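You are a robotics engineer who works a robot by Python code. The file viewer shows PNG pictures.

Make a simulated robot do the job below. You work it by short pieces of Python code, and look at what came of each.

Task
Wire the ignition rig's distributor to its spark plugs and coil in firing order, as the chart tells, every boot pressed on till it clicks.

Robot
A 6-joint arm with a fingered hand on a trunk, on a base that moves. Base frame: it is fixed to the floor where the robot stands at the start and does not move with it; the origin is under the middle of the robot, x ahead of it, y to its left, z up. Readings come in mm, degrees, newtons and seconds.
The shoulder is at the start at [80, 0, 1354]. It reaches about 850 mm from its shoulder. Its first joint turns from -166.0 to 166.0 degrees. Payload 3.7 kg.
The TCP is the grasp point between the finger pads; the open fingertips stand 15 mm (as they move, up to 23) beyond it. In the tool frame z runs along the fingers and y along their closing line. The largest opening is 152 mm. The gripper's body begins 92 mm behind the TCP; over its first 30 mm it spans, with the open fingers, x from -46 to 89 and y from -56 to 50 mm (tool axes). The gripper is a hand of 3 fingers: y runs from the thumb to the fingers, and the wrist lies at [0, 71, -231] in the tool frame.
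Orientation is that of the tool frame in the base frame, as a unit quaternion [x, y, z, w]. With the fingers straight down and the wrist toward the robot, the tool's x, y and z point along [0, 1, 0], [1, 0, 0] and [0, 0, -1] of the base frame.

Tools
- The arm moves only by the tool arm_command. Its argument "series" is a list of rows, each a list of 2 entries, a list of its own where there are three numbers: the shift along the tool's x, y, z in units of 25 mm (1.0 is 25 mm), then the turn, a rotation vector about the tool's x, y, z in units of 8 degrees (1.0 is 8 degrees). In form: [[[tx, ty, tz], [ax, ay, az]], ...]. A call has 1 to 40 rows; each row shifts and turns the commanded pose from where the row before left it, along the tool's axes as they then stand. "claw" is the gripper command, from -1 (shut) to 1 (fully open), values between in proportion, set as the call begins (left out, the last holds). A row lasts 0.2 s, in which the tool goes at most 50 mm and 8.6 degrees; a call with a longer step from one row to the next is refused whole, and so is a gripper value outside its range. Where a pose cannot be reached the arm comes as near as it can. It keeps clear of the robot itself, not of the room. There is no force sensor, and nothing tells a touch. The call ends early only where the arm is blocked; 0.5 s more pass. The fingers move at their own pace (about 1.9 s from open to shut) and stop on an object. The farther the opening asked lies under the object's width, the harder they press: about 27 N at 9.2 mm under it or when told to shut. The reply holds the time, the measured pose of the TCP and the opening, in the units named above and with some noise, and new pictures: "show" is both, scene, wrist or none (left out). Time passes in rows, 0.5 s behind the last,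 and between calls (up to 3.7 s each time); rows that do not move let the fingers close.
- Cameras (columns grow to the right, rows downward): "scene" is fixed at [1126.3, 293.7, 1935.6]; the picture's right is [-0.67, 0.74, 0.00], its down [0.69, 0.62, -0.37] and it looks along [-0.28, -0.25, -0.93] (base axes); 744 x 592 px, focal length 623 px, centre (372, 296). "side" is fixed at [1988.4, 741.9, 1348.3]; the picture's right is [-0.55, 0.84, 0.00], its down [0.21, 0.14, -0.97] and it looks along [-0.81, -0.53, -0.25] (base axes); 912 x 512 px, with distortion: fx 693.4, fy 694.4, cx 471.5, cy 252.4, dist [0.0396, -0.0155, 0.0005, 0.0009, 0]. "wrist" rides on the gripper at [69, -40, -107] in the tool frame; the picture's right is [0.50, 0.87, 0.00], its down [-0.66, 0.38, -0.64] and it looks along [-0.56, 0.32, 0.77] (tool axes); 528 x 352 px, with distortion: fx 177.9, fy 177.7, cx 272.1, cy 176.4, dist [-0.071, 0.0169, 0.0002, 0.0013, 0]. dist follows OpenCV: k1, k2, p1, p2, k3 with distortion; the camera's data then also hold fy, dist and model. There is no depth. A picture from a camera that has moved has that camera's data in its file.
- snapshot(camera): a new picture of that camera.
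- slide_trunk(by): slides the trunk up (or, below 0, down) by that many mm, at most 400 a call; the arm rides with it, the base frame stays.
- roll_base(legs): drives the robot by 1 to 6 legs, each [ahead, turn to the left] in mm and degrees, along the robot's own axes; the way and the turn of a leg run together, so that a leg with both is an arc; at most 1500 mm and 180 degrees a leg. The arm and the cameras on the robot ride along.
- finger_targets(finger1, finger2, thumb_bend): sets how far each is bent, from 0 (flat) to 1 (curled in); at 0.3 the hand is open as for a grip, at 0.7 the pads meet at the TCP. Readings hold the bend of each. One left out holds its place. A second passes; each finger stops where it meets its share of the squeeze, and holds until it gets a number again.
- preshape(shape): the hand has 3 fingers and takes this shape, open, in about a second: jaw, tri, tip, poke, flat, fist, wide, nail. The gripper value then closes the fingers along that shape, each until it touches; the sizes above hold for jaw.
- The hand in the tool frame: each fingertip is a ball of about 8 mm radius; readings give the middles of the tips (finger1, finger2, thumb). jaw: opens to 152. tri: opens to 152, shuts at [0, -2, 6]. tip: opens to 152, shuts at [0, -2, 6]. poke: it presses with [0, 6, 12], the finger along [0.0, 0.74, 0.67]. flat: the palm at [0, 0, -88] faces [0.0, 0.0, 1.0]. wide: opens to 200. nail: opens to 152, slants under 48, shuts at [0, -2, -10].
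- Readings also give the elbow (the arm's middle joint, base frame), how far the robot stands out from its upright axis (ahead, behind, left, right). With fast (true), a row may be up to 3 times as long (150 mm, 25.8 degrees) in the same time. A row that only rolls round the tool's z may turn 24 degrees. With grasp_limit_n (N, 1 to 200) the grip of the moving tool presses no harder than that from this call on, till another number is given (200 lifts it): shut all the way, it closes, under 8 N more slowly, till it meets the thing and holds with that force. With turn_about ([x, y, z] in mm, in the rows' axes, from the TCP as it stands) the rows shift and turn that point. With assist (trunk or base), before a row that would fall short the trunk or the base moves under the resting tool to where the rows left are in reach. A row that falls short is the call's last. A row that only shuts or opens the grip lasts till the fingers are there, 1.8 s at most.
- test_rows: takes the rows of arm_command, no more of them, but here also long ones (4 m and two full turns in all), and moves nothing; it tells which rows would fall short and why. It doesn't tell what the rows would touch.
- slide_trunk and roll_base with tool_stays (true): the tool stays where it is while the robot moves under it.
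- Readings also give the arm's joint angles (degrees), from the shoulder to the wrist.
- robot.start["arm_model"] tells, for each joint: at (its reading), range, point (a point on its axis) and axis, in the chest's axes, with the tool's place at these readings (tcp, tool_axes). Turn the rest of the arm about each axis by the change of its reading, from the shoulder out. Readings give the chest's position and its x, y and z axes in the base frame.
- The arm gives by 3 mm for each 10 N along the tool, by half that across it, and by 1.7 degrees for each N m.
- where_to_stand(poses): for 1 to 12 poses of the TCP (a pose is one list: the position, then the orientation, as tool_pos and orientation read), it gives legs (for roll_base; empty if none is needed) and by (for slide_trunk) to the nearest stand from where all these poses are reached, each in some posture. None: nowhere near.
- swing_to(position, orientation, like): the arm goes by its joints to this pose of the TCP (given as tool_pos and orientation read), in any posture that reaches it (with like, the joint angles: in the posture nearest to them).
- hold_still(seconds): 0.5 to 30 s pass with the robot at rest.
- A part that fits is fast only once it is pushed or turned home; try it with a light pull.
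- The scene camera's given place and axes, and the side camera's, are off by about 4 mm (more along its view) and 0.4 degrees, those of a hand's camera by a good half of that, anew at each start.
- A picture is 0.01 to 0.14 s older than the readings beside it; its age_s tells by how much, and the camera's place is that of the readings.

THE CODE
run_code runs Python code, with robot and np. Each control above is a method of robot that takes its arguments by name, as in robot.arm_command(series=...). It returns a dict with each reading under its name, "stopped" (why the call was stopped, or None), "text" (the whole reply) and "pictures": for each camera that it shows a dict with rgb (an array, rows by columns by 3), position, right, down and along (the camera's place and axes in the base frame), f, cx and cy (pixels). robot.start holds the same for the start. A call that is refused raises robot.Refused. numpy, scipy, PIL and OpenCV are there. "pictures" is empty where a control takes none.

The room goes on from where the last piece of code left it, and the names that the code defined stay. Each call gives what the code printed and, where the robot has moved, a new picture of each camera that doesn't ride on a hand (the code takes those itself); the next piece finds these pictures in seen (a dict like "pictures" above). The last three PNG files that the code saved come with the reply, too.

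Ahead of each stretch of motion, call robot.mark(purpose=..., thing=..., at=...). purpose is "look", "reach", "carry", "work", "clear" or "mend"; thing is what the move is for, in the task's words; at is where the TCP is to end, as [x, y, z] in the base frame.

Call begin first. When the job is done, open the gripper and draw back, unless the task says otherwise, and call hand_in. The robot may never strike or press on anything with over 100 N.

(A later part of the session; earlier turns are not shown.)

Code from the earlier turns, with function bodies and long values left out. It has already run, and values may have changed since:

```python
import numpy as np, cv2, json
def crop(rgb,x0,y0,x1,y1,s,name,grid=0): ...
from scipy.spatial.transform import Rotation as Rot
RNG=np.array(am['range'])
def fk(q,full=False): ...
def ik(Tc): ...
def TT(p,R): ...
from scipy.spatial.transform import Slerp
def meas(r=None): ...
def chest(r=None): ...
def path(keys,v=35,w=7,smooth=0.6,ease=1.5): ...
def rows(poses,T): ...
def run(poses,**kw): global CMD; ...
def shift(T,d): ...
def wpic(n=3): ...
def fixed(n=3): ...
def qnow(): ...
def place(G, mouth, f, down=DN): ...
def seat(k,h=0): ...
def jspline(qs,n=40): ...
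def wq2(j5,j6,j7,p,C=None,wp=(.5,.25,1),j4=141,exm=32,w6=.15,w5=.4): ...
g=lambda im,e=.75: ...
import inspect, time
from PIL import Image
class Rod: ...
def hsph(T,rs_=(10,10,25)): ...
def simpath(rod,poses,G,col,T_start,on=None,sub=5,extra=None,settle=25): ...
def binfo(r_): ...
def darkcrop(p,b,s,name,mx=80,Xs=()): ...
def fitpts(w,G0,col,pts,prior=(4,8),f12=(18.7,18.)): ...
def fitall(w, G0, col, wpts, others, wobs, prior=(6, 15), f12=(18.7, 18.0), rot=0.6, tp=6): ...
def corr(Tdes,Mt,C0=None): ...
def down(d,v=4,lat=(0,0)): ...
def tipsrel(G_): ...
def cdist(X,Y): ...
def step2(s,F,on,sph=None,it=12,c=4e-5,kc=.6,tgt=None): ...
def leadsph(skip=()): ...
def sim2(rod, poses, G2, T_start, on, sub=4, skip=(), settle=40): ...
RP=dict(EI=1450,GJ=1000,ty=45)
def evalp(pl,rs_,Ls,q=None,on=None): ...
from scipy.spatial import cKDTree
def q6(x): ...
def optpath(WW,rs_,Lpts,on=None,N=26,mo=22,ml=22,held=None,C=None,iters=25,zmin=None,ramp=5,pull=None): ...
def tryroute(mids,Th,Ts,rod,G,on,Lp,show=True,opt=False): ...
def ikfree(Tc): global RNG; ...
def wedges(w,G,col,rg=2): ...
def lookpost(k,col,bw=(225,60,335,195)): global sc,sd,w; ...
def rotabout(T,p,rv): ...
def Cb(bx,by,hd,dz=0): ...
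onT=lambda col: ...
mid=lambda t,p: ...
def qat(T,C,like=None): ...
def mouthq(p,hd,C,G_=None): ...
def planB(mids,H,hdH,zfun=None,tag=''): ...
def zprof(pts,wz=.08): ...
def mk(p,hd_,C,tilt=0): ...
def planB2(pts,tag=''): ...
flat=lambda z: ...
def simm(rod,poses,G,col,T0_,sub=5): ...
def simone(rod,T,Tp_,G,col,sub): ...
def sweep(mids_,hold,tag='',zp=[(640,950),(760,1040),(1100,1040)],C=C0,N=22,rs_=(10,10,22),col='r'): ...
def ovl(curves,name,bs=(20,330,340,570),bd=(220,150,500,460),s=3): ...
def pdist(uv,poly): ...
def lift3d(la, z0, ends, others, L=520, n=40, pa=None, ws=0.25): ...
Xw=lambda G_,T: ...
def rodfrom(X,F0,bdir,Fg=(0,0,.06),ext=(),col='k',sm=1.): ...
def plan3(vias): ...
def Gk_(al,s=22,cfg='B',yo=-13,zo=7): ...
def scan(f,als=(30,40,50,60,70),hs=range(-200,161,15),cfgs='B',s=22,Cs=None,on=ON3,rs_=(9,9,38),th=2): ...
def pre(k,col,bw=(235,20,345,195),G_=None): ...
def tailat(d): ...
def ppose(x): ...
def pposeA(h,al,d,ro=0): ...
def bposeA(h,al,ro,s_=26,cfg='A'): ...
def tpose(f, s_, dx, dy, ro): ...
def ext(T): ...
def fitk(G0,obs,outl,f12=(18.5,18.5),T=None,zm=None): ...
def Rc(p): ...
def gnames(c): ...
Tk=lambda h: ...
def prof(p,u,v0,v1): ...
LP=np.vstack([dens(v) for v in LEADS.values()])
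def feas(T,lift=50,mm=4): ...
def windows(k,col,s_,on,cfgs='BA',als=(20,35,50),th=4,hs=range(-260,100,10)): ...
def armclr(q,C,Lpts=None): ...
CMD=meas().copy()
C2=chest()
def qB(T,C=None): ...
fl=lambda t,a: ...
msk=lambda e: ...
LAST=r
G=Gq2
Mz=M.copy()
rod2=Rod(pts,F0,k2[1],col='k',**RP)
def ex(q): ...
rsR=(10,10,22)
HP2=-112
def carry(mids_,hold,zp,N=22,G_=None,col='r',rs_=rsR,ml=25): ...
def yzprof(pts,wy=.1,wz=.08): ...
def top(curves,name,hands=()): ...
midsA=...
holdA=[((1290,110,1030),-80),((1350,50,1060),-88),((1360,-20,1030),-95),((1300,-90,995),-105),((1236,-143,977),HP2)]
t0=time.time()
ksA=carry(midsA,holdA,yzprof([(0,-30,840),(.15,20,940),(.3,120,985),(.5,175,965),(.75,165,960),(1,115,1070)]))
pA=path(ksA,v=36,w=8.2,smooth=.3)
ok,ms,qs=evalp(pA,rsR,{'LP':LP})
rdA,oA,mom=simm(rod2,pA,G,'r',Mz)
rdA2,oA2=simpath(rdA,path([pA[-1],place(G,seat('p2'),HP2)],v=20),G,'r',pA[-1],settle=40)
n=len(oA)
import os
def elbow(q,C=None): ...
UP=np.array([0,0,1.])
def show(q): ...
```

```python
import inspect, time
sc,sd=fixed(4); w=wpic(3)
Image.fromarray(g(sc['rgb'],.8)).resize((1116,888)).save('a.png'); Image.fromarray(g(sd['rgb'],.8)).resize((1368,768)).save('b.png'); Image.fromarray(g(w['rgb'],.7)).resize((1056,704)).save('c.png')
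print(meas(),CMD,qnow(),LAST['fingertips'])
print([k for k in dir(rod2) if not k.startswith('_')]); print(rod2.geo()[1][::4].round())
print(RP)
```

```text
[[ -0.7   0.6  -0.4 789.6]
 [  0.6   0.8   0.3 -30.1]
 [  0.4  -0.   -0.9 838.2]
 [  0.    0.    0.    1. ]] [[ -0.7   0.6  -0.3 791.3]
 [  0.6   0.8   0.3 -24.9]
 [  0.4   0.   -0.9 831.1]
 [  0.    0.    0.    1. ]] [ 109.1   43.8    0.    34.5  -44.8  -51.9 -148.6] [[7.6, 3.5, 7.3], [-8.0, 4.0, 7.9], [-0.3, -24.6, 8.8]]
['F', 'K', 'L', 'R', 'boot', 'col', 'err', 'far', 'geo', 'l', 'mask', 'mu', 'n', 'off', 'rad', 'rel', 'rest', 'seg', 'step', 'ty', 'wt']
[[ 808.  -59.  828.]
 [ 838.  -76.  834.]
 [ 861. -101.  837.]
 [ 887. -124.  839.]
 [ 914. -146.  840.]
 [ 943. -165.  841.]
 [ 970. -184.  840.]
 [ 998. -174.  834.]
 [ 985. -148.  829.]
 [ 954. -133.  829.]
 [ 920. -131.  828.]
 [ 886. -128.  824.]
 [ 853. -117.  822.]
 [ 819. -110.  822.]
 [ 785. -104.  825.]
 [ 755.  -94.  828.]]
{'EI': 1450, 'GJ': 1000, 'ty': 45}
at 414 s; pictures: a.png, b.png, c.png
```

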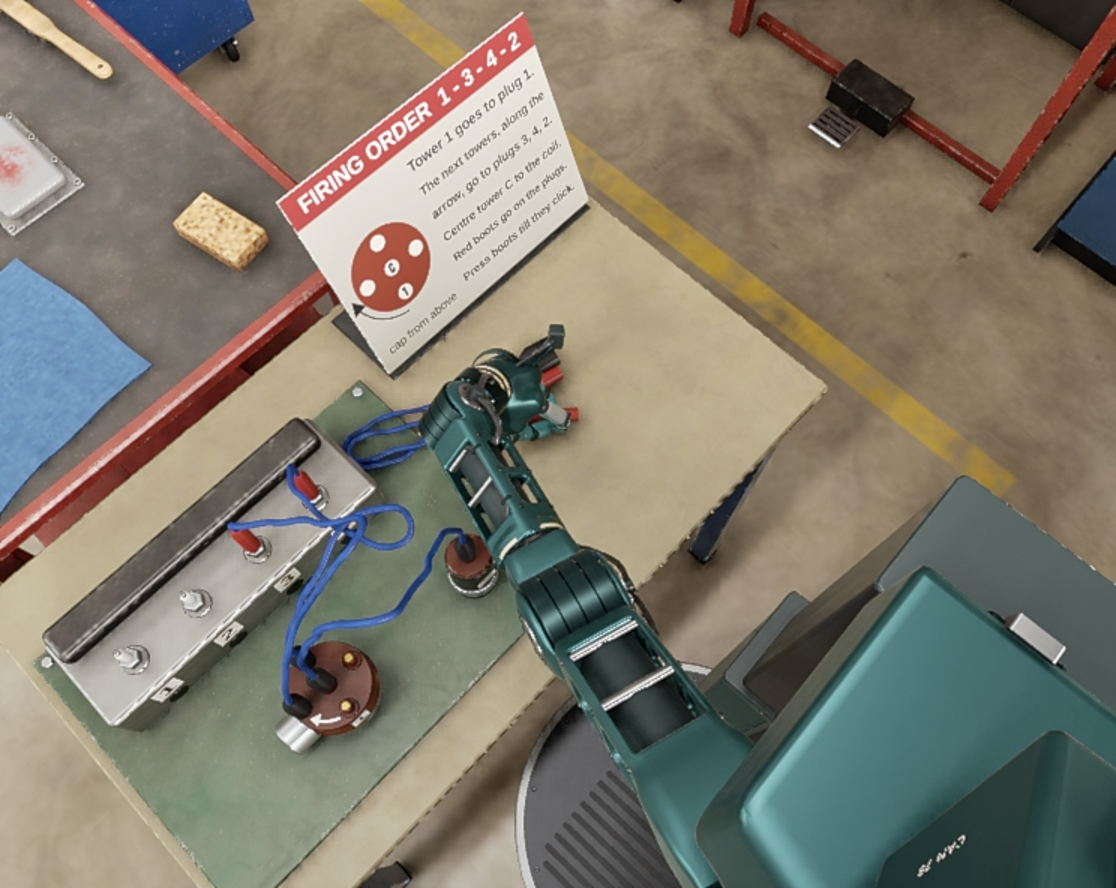

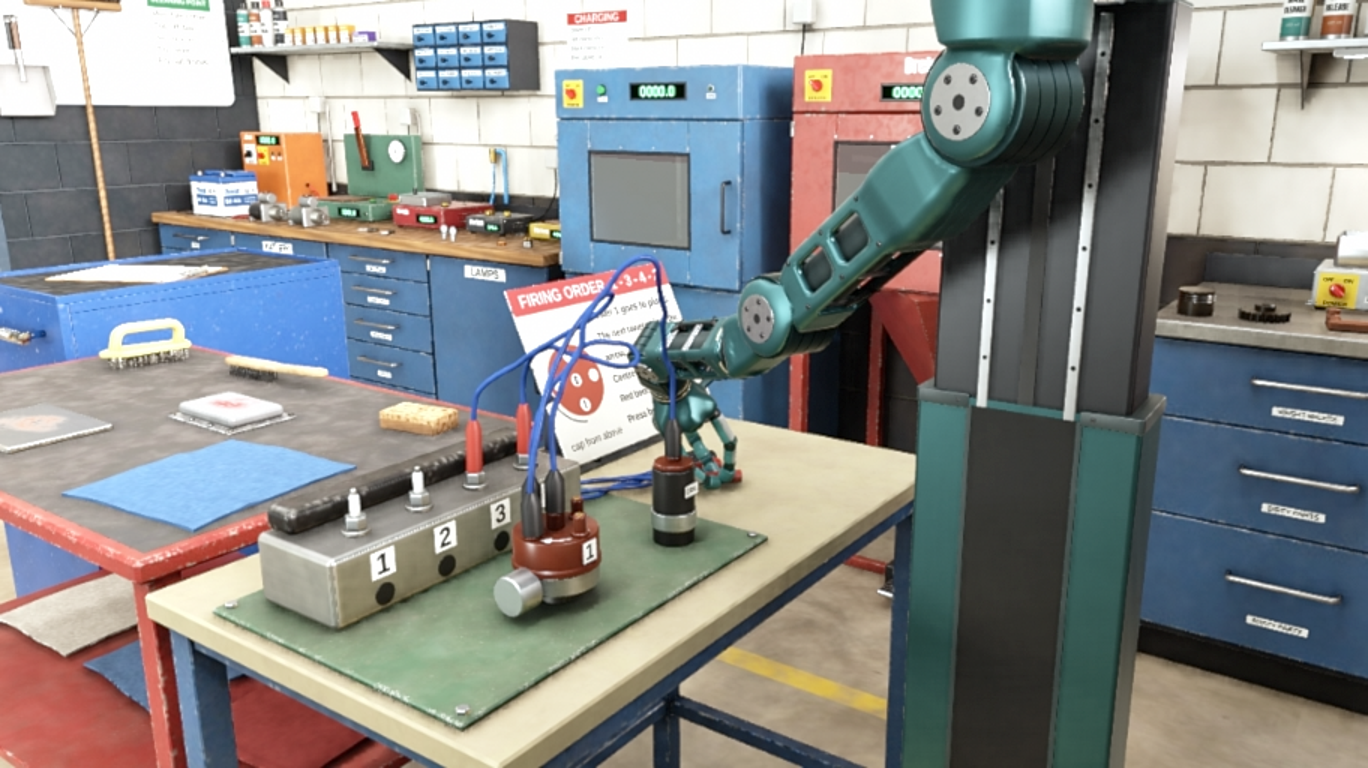

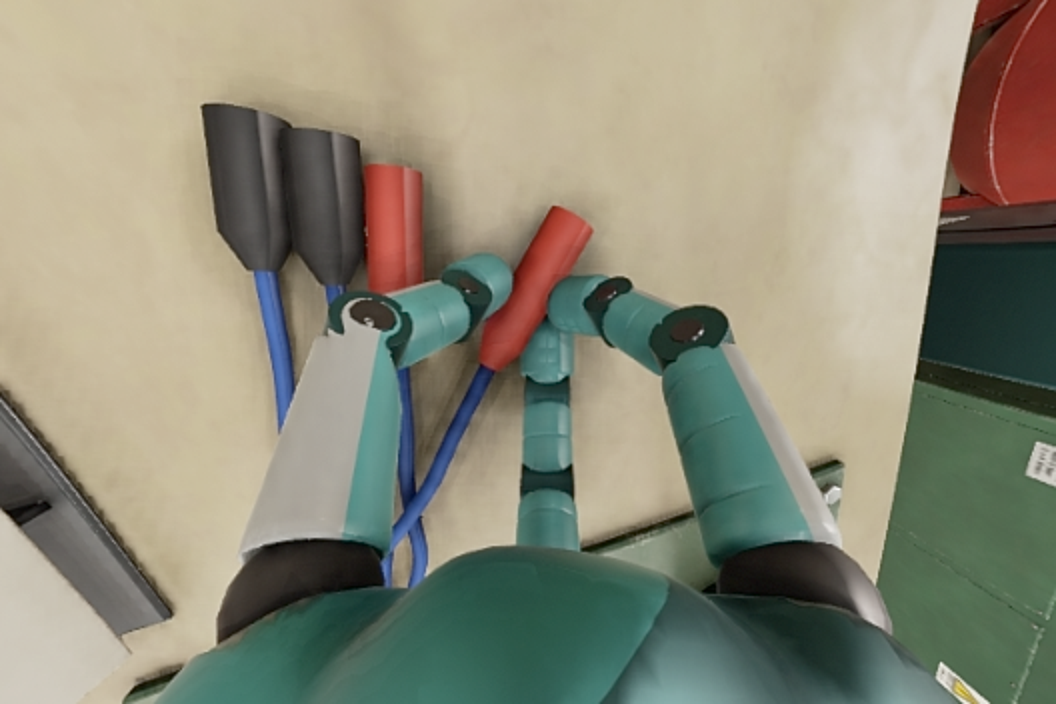

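```python
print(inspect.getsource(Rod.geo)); print(rod2.n, rod2.L)
WA=[((-42,-62,-152),(795,-10,900)),((-45,-75,-160),(800,10,1100)),((-55,-80,-165),(810,30,1300)),((-70,-80,-165),(850,60,1500)),((-80,-80,-165),(950,70,1600)),((-85,-85,-165),(1080,80,1620)),((-85,-90,-160),(1220,90,1600)),((-85,-100,-150),(1330,90,1500)),((-85,-105,-125),(1350,70,1350))]
qa=[qnow()]+[wq2(*j,p,exm=-999) for j,p in WA]
hold=[((1340,50,1250),-88),((1320,20,1130),-92),((1305,-10,1050),-98),((1280,-80,1000),-105),((1236,-143,977),-112)]
qh=[qB(place(G,*p)) for p in hold]
for q in qa+qh: show(q)
t0=time.time()
ks=jspline(qa+qh,45)
r_,out,mom=simm(rod2,ks,G,'r',meas(),sub=4); print(time.time()-t0)
for i,(T,X) in enumerate(zip(ks,out)):
    if i%2==0: print(i,T[:3,3].round(),'tail',X[-1].round(),'minz',X[:,2].min().round(),'dLP',cKDTree(LP).query(X)[0].min().round(),'mom',mom[i].round())
top(out[2:24:3],'a.png'); top(out[23::3],'b.png')
```

```text
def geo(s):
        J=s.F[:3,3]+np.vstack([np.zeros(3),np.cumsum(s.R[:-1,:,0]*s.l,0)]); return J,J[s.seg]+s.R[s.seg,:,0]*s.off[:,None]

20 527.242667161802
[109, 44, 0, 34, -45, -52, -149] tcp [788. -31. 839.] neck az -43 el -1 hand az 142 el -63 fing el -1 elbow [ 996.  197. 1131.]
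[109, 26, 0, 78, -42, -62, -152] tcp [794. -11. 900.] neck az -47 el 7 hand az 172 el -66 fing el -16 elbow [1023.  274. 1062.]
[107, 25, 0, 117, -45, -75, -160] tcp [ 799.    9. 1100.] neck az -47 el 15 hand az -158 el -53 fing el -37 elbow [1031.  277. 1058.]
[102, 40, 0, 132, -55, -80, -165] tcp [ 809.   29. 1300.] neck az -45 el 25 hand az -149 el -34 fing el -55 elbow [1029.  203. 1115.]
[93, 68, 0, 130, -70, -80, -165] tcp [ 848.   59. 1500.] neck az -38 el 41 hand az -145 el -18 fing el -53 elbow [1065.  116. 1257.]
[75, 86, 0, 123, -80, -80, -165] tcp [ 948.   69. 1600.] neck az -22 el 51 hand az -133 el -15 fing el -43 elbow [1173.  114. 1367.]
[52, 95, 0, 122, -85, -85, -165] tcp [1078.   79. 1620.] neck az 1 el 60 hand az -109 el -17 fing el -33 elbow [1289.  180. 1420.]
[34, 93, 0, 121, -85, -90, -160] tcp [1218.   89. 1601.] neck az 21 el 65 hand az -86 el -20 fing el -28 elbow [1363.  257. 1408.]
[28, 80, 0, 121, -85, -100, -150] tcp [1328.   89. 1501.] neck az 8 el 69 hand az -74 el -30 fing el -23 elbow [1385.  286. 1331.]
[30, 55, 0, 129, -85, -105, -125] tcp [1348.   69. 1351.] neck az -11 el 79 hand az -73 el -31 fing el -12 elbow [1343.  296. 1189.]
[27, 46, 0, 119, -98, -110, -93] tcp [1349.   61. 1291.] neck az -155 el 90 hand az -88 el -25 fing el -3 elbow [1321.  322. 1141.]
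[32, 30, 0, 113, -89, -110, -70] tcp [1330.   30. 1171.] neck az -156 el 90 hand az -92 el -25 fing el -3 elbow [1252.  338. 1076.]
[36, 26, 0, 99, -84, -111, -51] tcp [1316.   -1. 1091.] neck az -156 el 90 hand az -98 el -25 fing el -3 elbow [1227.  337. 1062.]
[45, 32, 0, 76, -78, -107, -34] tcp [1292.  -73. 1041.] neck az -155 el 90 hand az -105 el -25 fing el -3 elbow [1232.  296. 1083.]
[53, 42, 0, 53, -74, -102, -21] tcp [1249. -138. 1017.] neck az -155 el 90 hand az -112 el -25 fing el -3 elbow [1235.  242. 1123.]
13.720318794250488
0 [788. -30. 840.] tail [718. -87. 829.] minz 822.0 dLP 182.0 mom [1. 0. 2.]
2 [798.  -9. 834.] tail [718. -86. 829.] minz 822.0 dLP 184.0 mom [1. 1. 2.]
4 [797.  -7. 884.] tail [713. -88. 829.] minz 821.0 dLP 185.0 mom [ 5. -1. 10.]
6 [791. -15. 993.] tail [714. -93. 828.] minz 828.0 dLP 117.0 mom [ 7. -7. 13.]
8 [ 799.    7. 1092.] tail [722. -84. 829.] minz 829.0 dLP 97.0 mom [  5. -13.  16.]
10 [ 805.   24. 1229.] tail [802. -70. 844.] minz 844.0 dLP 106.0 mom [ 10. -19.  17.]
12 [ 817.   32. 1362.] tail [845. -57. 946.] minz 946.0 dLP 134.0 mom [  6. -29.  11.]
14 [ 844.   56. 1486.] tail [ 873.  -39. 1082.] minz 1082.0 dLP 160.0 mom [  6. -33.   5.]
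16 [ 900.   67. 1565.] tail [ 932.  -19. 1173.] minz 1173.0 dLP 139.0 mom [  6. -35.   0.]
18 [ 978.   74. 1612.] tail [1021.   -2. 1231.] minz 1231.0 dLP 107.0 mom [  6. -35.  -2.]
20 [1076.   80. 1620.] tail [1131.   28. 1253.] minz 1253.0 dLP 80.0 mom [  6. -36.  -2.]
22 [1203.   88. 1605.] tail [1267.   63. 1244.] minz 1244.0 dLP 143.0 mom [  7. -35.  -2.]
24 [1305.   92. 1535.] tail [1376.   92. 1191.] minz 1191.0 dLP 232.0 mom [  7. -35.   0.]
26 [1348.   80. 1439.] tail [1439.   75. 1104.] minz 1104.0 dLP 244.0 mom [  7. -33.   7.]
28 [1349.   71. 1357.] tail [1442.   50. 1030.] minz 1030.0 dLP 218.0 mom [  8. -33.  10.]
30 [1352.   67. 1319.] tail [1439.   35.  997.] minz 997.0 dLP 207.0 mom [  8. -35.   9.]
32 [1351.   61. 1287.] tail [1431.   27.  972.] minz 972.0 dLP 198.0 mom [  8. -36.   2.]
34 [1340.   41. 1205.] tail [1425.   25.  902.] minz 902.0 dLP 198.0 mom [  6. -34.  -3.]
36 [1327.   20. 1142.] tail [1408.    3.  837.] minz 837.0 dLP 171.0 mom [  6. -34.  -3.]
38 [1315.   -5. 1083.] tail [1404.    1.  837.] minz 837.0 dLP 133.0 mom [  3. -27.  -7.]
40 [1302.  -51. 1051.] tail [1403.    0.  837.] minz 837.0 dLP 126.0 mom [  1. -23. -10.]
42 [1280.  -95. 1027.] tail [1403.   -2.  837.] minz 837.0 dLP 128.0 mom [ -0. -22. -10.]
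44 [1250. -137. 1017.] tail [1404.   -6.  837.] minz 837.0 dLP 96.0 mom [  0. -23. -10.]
at 414 s; pictures: a.png, b.png
```

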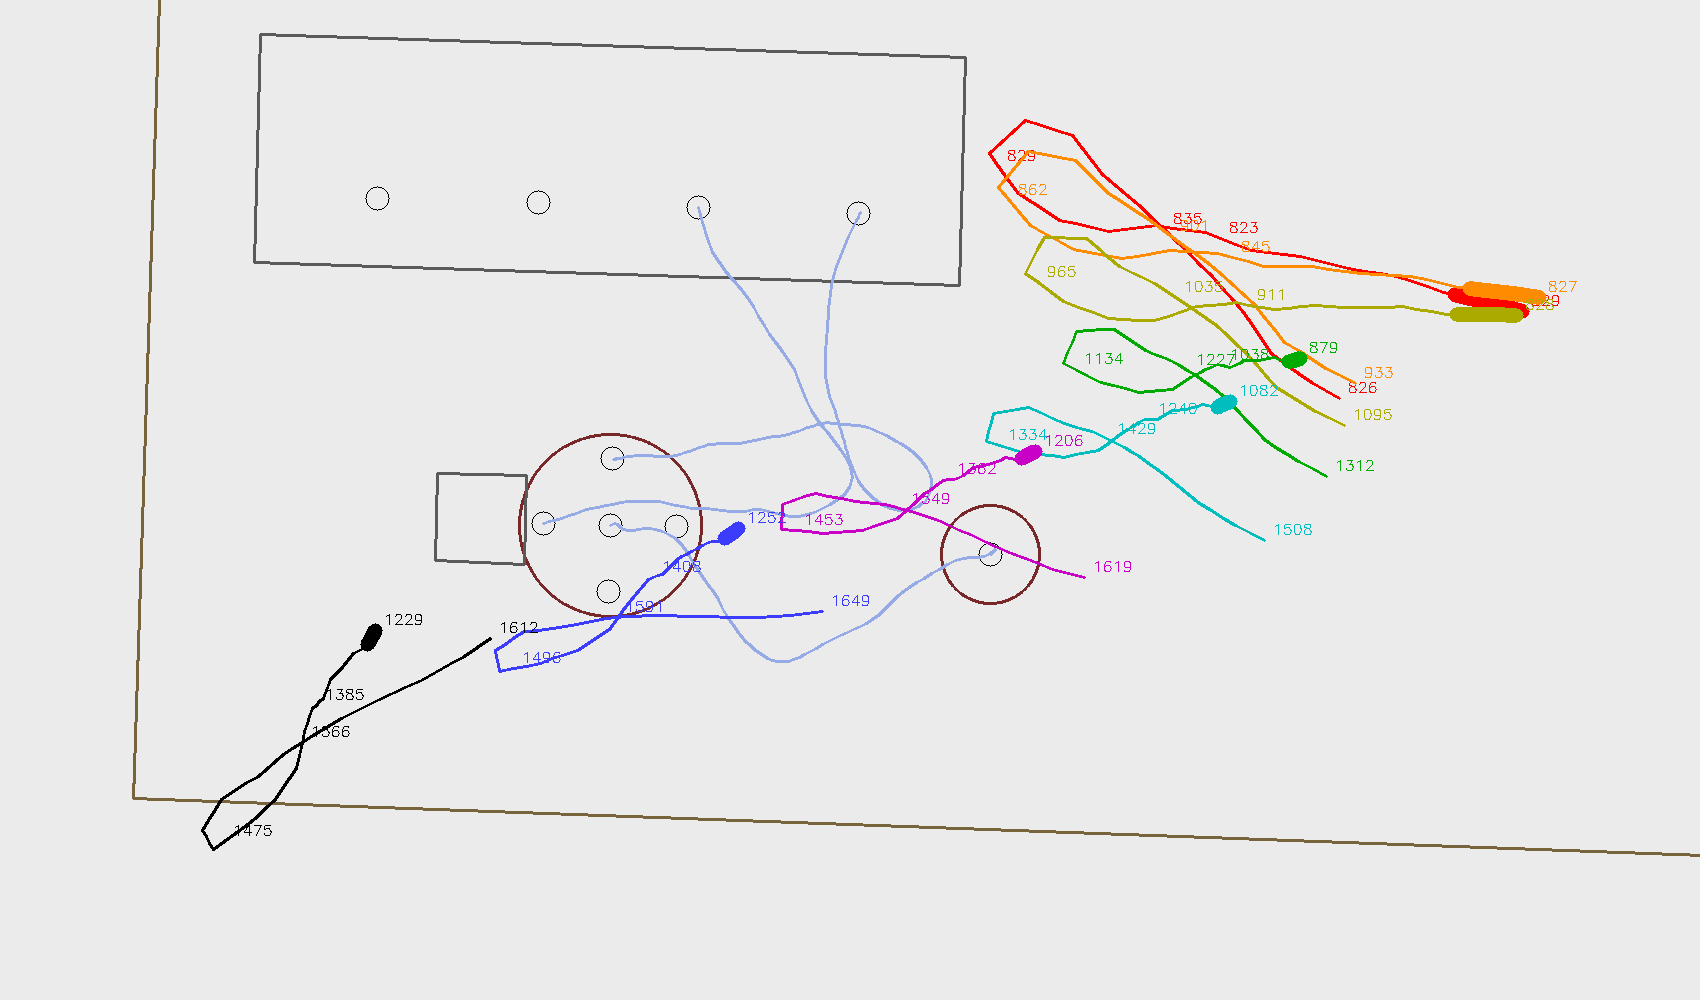

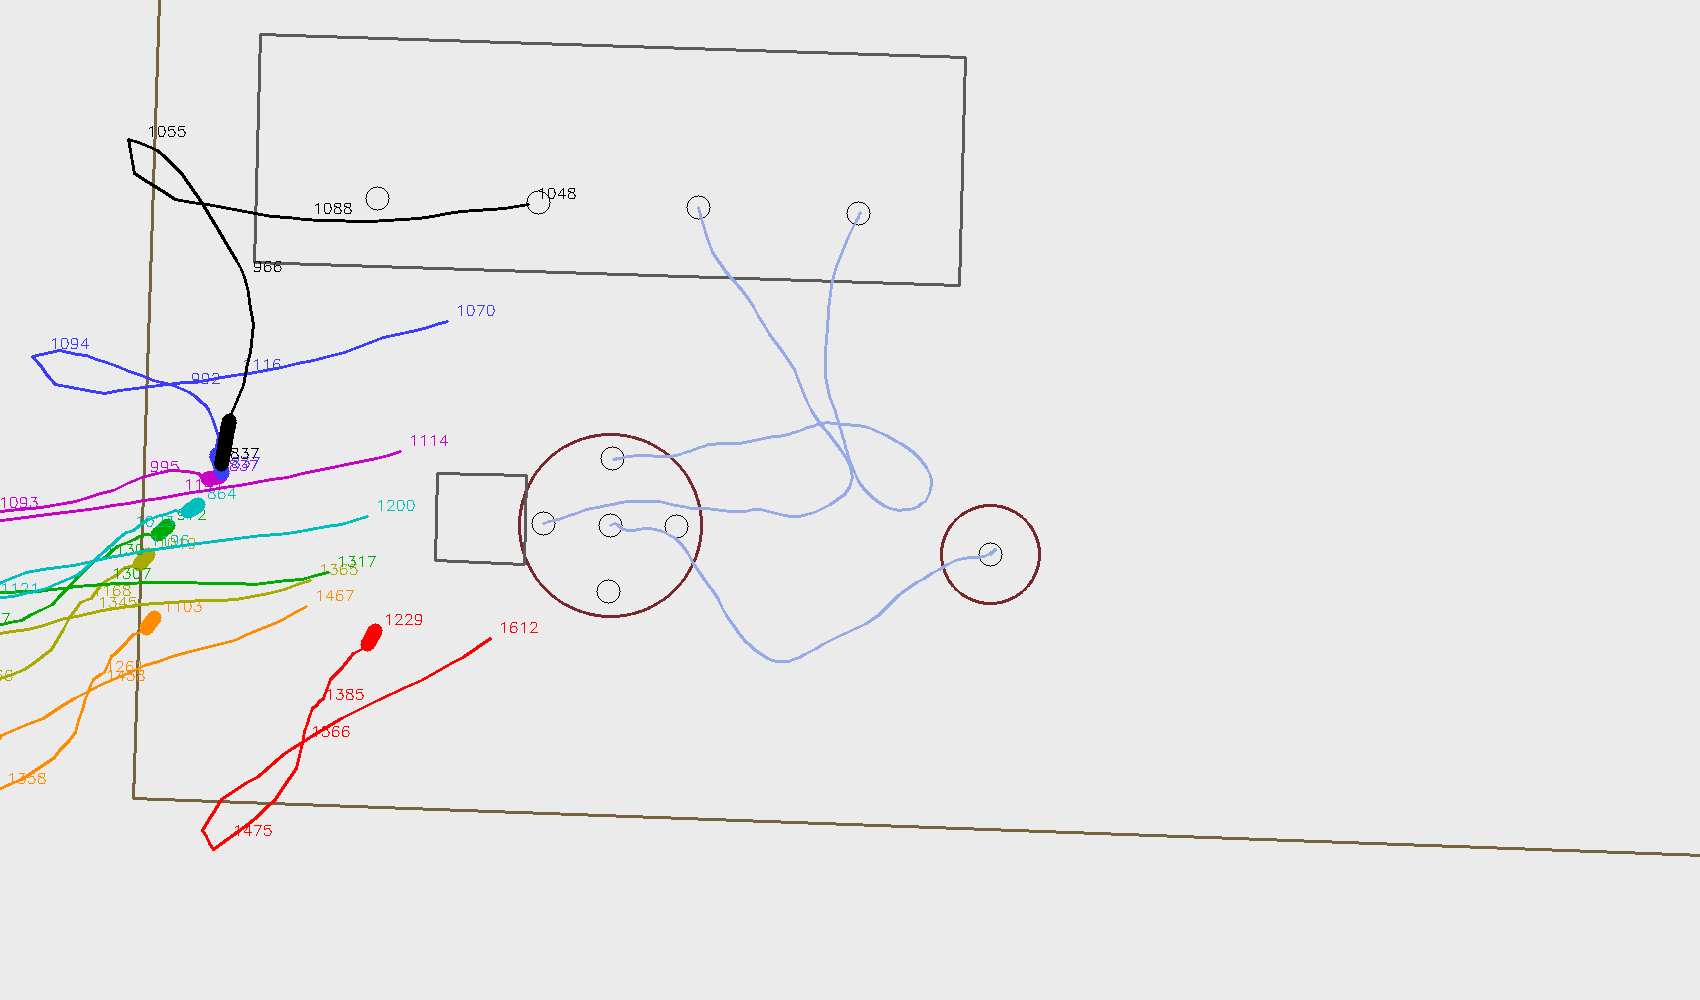

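```python
print(RNG)
M=meas(); K1=[C2@fk(q) for q in qa[1:5]]
d0=M@np.linalg.inv(C2@fk(qnow())); print(d0[:3,3],M[:3,3]-(C2@fk(qnow()))[:3,3])
Tup=shift(CMD,[0,0,0]); Tup=TT([790,-29,872],M[:3,:3])
Tb=TT([792,-22,960],Slerp([0,1],Rot.from_matrix([M[:3,:3],K1[1][:3,:3]]))(.42).as_matrix())
ks1=jspline([qat(Tb,C2,qnow()),qa[2],qa[3],wq2(-61,-80,-165,(822,42,1380),exm=-999)],24)
pl=path([CMD,Tup]+ks1,v=36,w=7,smooth=.6,ease=3)
print(len(pl),np.array([T[:3,3] for T in pl]).round().tolist())
evalp(pl,(10,10,22),{'LP':LP})
r=robot.test_rows(series=rows(pl,CMD)); print(r['text'][:600])
r1_,out,mom=simm(rod2,pl,G,'r',meas(),sub=4)
for i,(T,X) in enumerate(zip(pl,out)):
    if i%2==0: print(i,T[:3,3].round(),'tail',X[-1].round(),'minz',X[:,2].min().round(),'dLP',cKDTree(LP).query(X)[0].min().round(),'mom',mom[i].round())
```

```text
[[-164.  164.]
 [ -66.  124.]
 [   0.    0.]
 [   2.  147.]
 [-164.  164.]
 [-115.   55.]
 [-172.  172.]]
[ 0.2 -3.   0.6] [ 2.1  1.1 -1. ]
19 [[791.0, -25.0, 837.0], [791.0, -27.0, 855.0], [791.0, -27.0, 884.0], [791.0, -25.0, 919.0], [793.0, -21.0, 953.0], [794.0, -14.0, 987.0], [796.0, -7.0, 1021.0], [797.0, -1.0, 1055.0], [799.0, 7.0, 1089.0], [801.0, 13.0, 1123.0], [802.0, 16.0, 1158.0], [803.0, 19.0, 1192.0], [804.0, 22.0, 1227.0], [807.0, 25.0, 1261.0], [810.0, 30.0, 1296.0], [814.0, 34.0, 1330.0], [818.0, 38.0, 1358.0], [821.0, 41.0, 1375.0], [822.0, 42.0, 1380.0]]
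rows 19 maxstep 14.2 minmarg 7.0 end [  99.2   49.4    0.   134.4  -61.   -80.  -165. ]
clear [1, 19, 48, 81, 93, 110, 131, 154, 166, 183, 206, 231, 258, 286, 315, 339, 358, 370, 373] (1.9, 'table', 'f2')
LP [58, 59, 54, 49, 51, 54, 61, 66, 72, 79, 88, 99, 99, 99, 99, 99, 99, 99, 99]
ex 200
every row is in reach
fingertips at the last pose, as now bent (base frame): [[816.0, 45.0, 1372.0], [822.0, 31.0, 1377.0], [802.0, 39.0, 1397.0]]
0 [791. -25. 837.] tail [719. -87. 829.] minz 822.0 dLP 182.0 mom [1. 1. 1.]
2 [791. -27. 884.] tail [719. -86. 829.] minz 821.0 dLP 182.0 mom [ 2. -1.  8.]
4 [793. -21. 953.] tail [715. -84. 829.] minz 823.0 dLP 156.0 mom [ 3. -8. 13.]
6 [ 796.   -7. 1021.] tail [708. -83. 829.] minz 829.0 dLP 119.0 mom [  4. -11.  15.]
8 [ 799.    7. 1089.] tail [704. -82. 829.] minz 829.0 dLP 110.0 mom [  5. -13.  17.]
10 [ 802.   16. 1158.] tail [710. -80. 829.] minz 829.0 dLP 128.0 mom [  6. -17.  19.]
12 [ 804.   22. 1227.] tail [765. -73. 829.] minz 829.0 dLP 122.0 mom [  7. -21.  20.]
14 [ 810.   30. 1296.] tail [839. -59. 880.] minz 880.0 dLP 105.0 mom [  6. -26.  14.]
16 [ 818.   38. 1358.] tail [850. -52. 948.] minz 948.0 dLP 128.0 mom [  6. -29.  10.]
18 [ 822.   42. 1380.] tail [858. -48. 977.] minz 977.0 dLP 137.0 mom [  6. -29.   8.]
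at 414 s; pictures: scene, side
```

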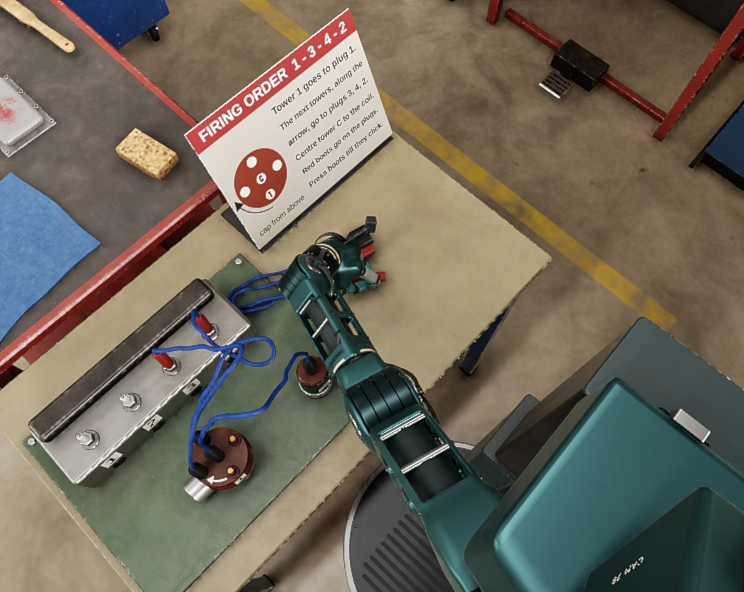

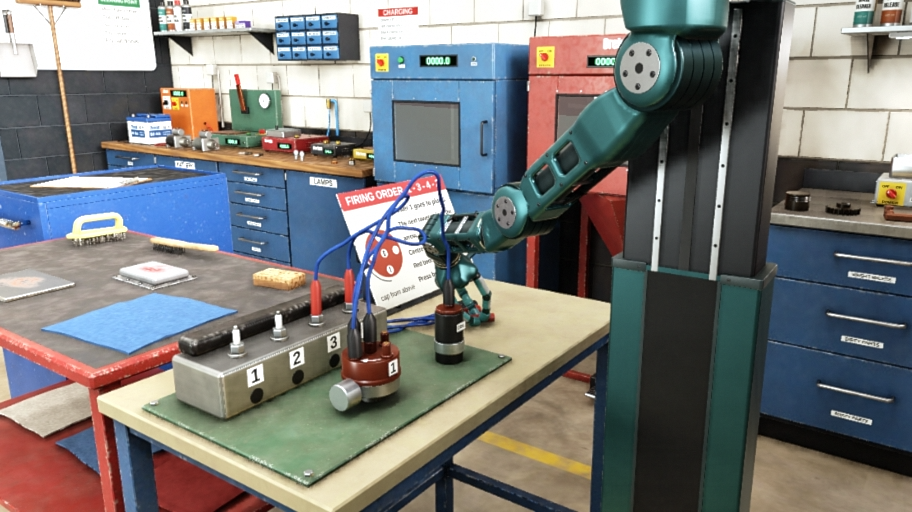

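```python
robot.mark(purpose='carry',thing='lead for plug 2, by its red boot',at=[799,7,1090])
ks1=jspline([qat(Tb,C2,qnow()),qa[2]],8)
pl=path([CMD,Tup]+ks1,v=30,w=6,smooth=.6,ease=2.5); print(len(pl))
r=run(pl); print(r['fingertips'],r['stopped'],meas()[:3,3],CMD[:3,3])
sc,sd=fixed(4); w=wpic(3)
crop(g(sc['rgb'],.8),180,170,460,400,5,'a.png',20); crop(g(sd['rgb'],.8),330,120,600,380,5,'b.png',20); Image.fromarray(g(w['rgb'],.7)).resize((1056,704)).save('c.png')
```

```text
12
t 416.9 pos [800.8, 9.5, 1100.5] dev [ 0.8 -0.5  0.5] ang [0.1 0.  0.1] q [106.8, 24.7, 0.0, 117.0, -45.0, -75.1, -160.2] stopped None
[[8.1, 5.8, 8.9], [-9.4, 4.9, 8.4], [-0.1, -21.8, 9.8]] None [ 800.8    9.5 1100.5] [ 800.   10. 1100.]
at 417 s; pictures: scene, side, a.png, b.png, c.png
```

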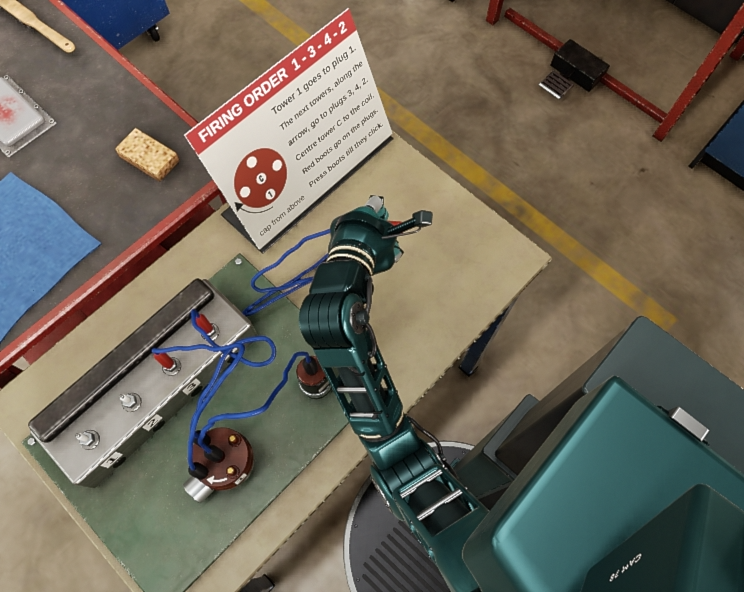

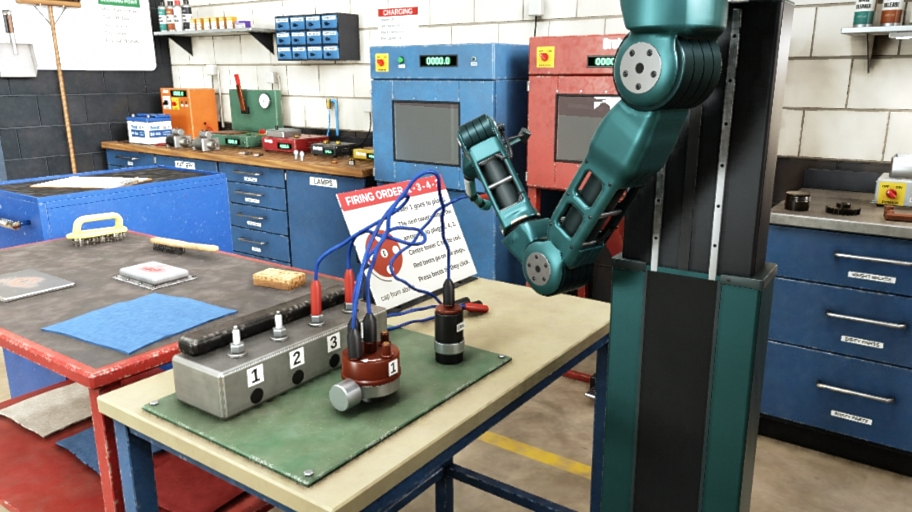

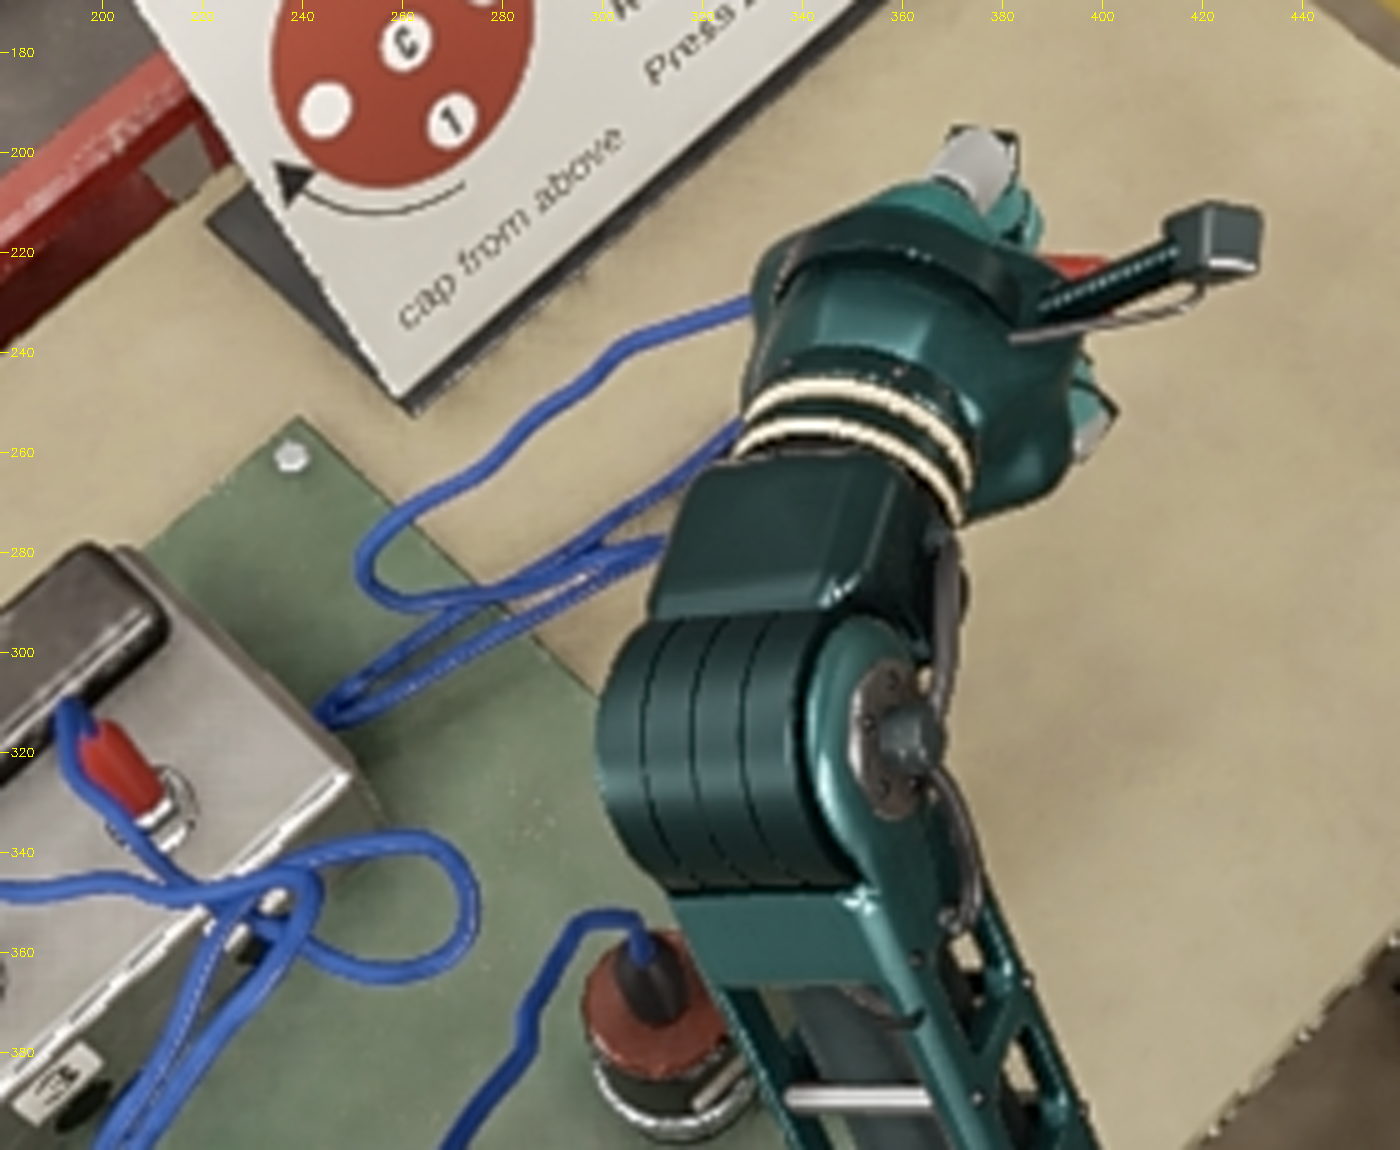

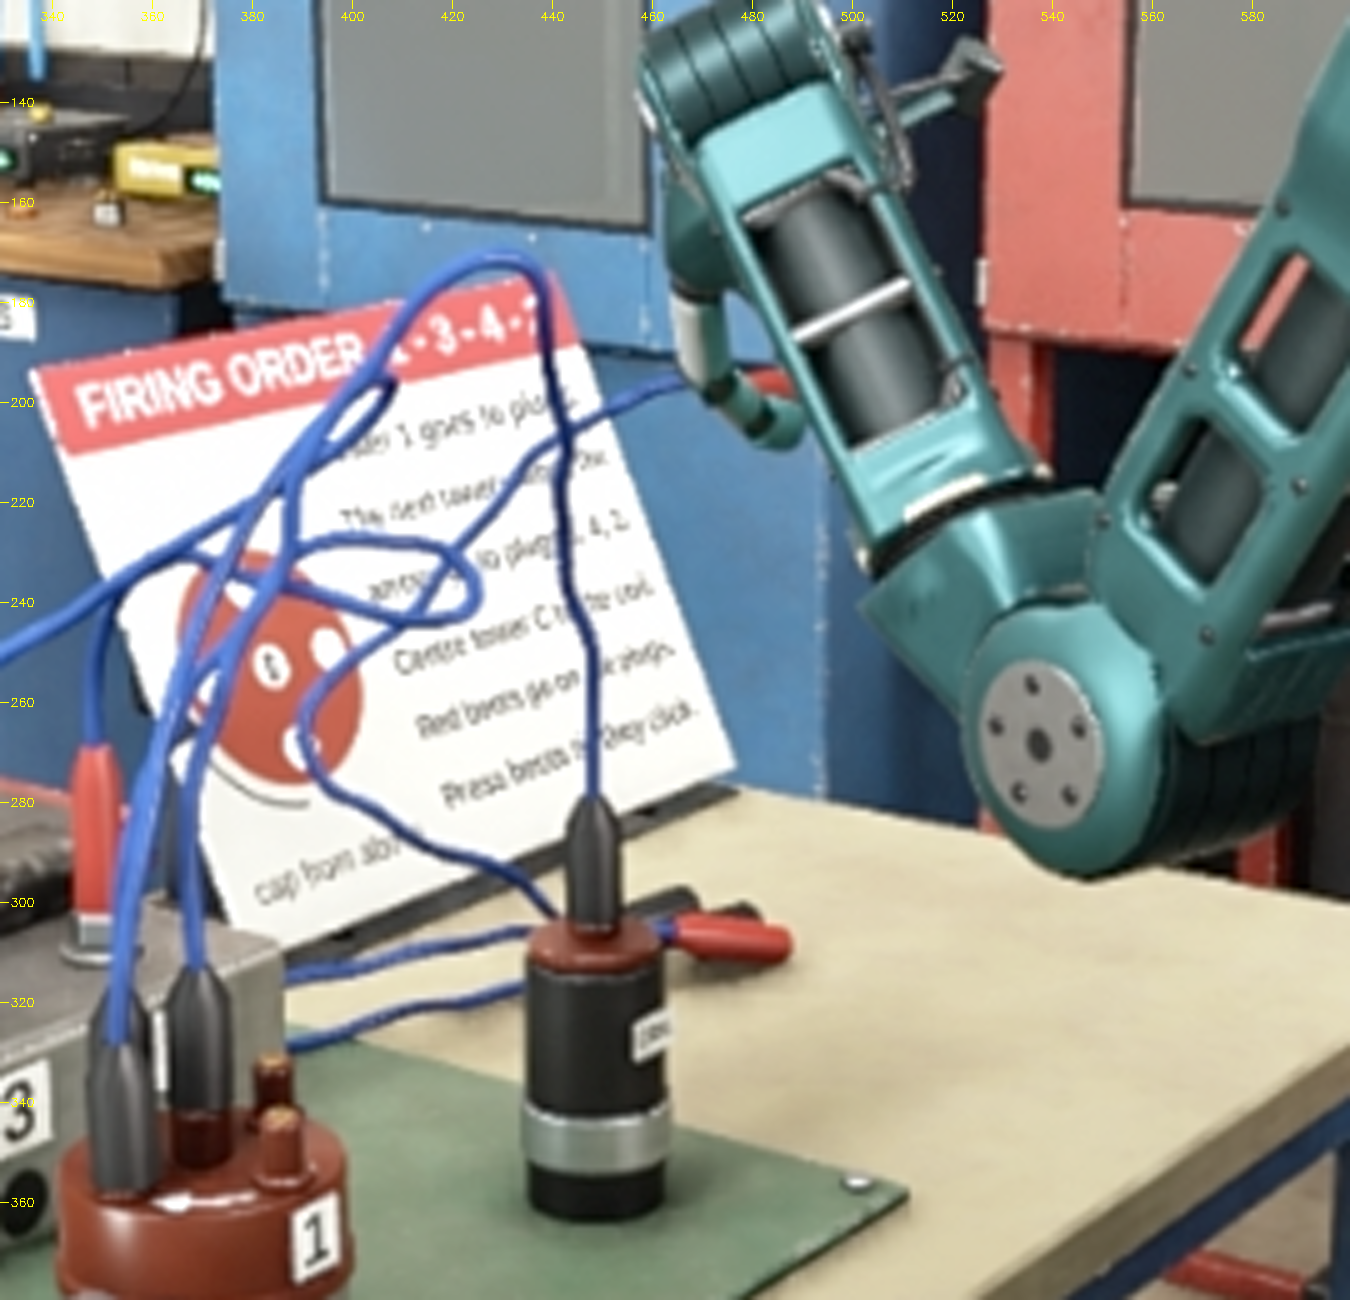

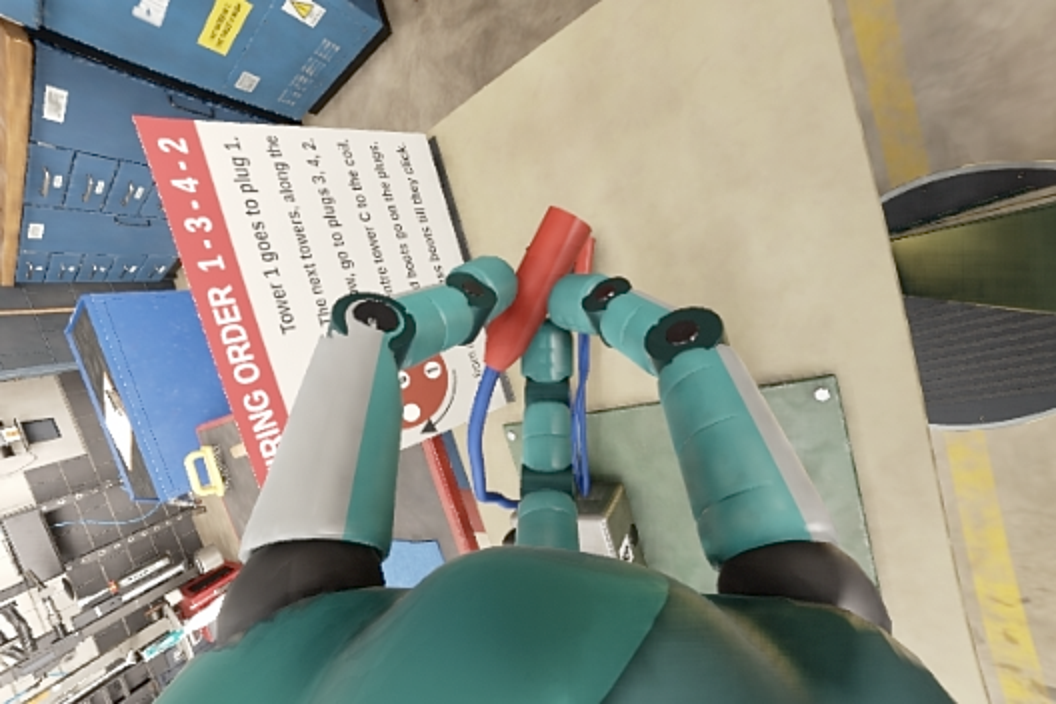

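```python
r1_,out,mom=simm(rod2,pl,G,'r',Mz,sub=4); ovl([out[-1]],'c.png',bs=(200,170,460,400),bd=(330,120,600,380),s=3.5)
robot.mark(purpose='carry',thing='lead for plug 2, by its red boot',at=[822,42,1380])
q_top=wq2(-61,-80,-165,(822,42,1380),exm=-999)
ks1=jspline([qa[2],qa[3],q_top],14)
pl2=path([CMD]+ks1[1:],v=28,w=6,smooth=.6,ease=2.5); print(len(pl2))
Tprev=CMD.copy(); r=run(pl2); print(r['fingertips'],r['stopped'],meas()[:3,3],CMD[:3,3])
r2_,out,mom=simm(r1_,pl2,G,'r',Tprev,sub=4)
sc,sd=fixed(4); w=wpic(3)
ovl([out[-1]],'a.png',bs=(180,130,480,400),bd=(330,20,620,380),s=3.5)
Image.fromarray(g(w['rgb'],.7)).resize((1056,704)).save('b.png')
```

```text
13
t 420.2 pos [822.1, 40.4, 1380.5] dev [ 0.1 -1.6  0.5] ang [ 0.  -0.1 -0.3] q [99.1, 49.7, 0.0, 134.1, -61.4, -80.0, -164.8] stopped None
[[8.1, 3.9, 8.7], [-9.4, 4.9, 8.4], [-0.1, -21.8, 9.8]] None [ 822.1   40.4 1380.5] [ 822.   42. 1380.]
at 424 s; pictures: scene, side, c.png, a.png, b.png
```

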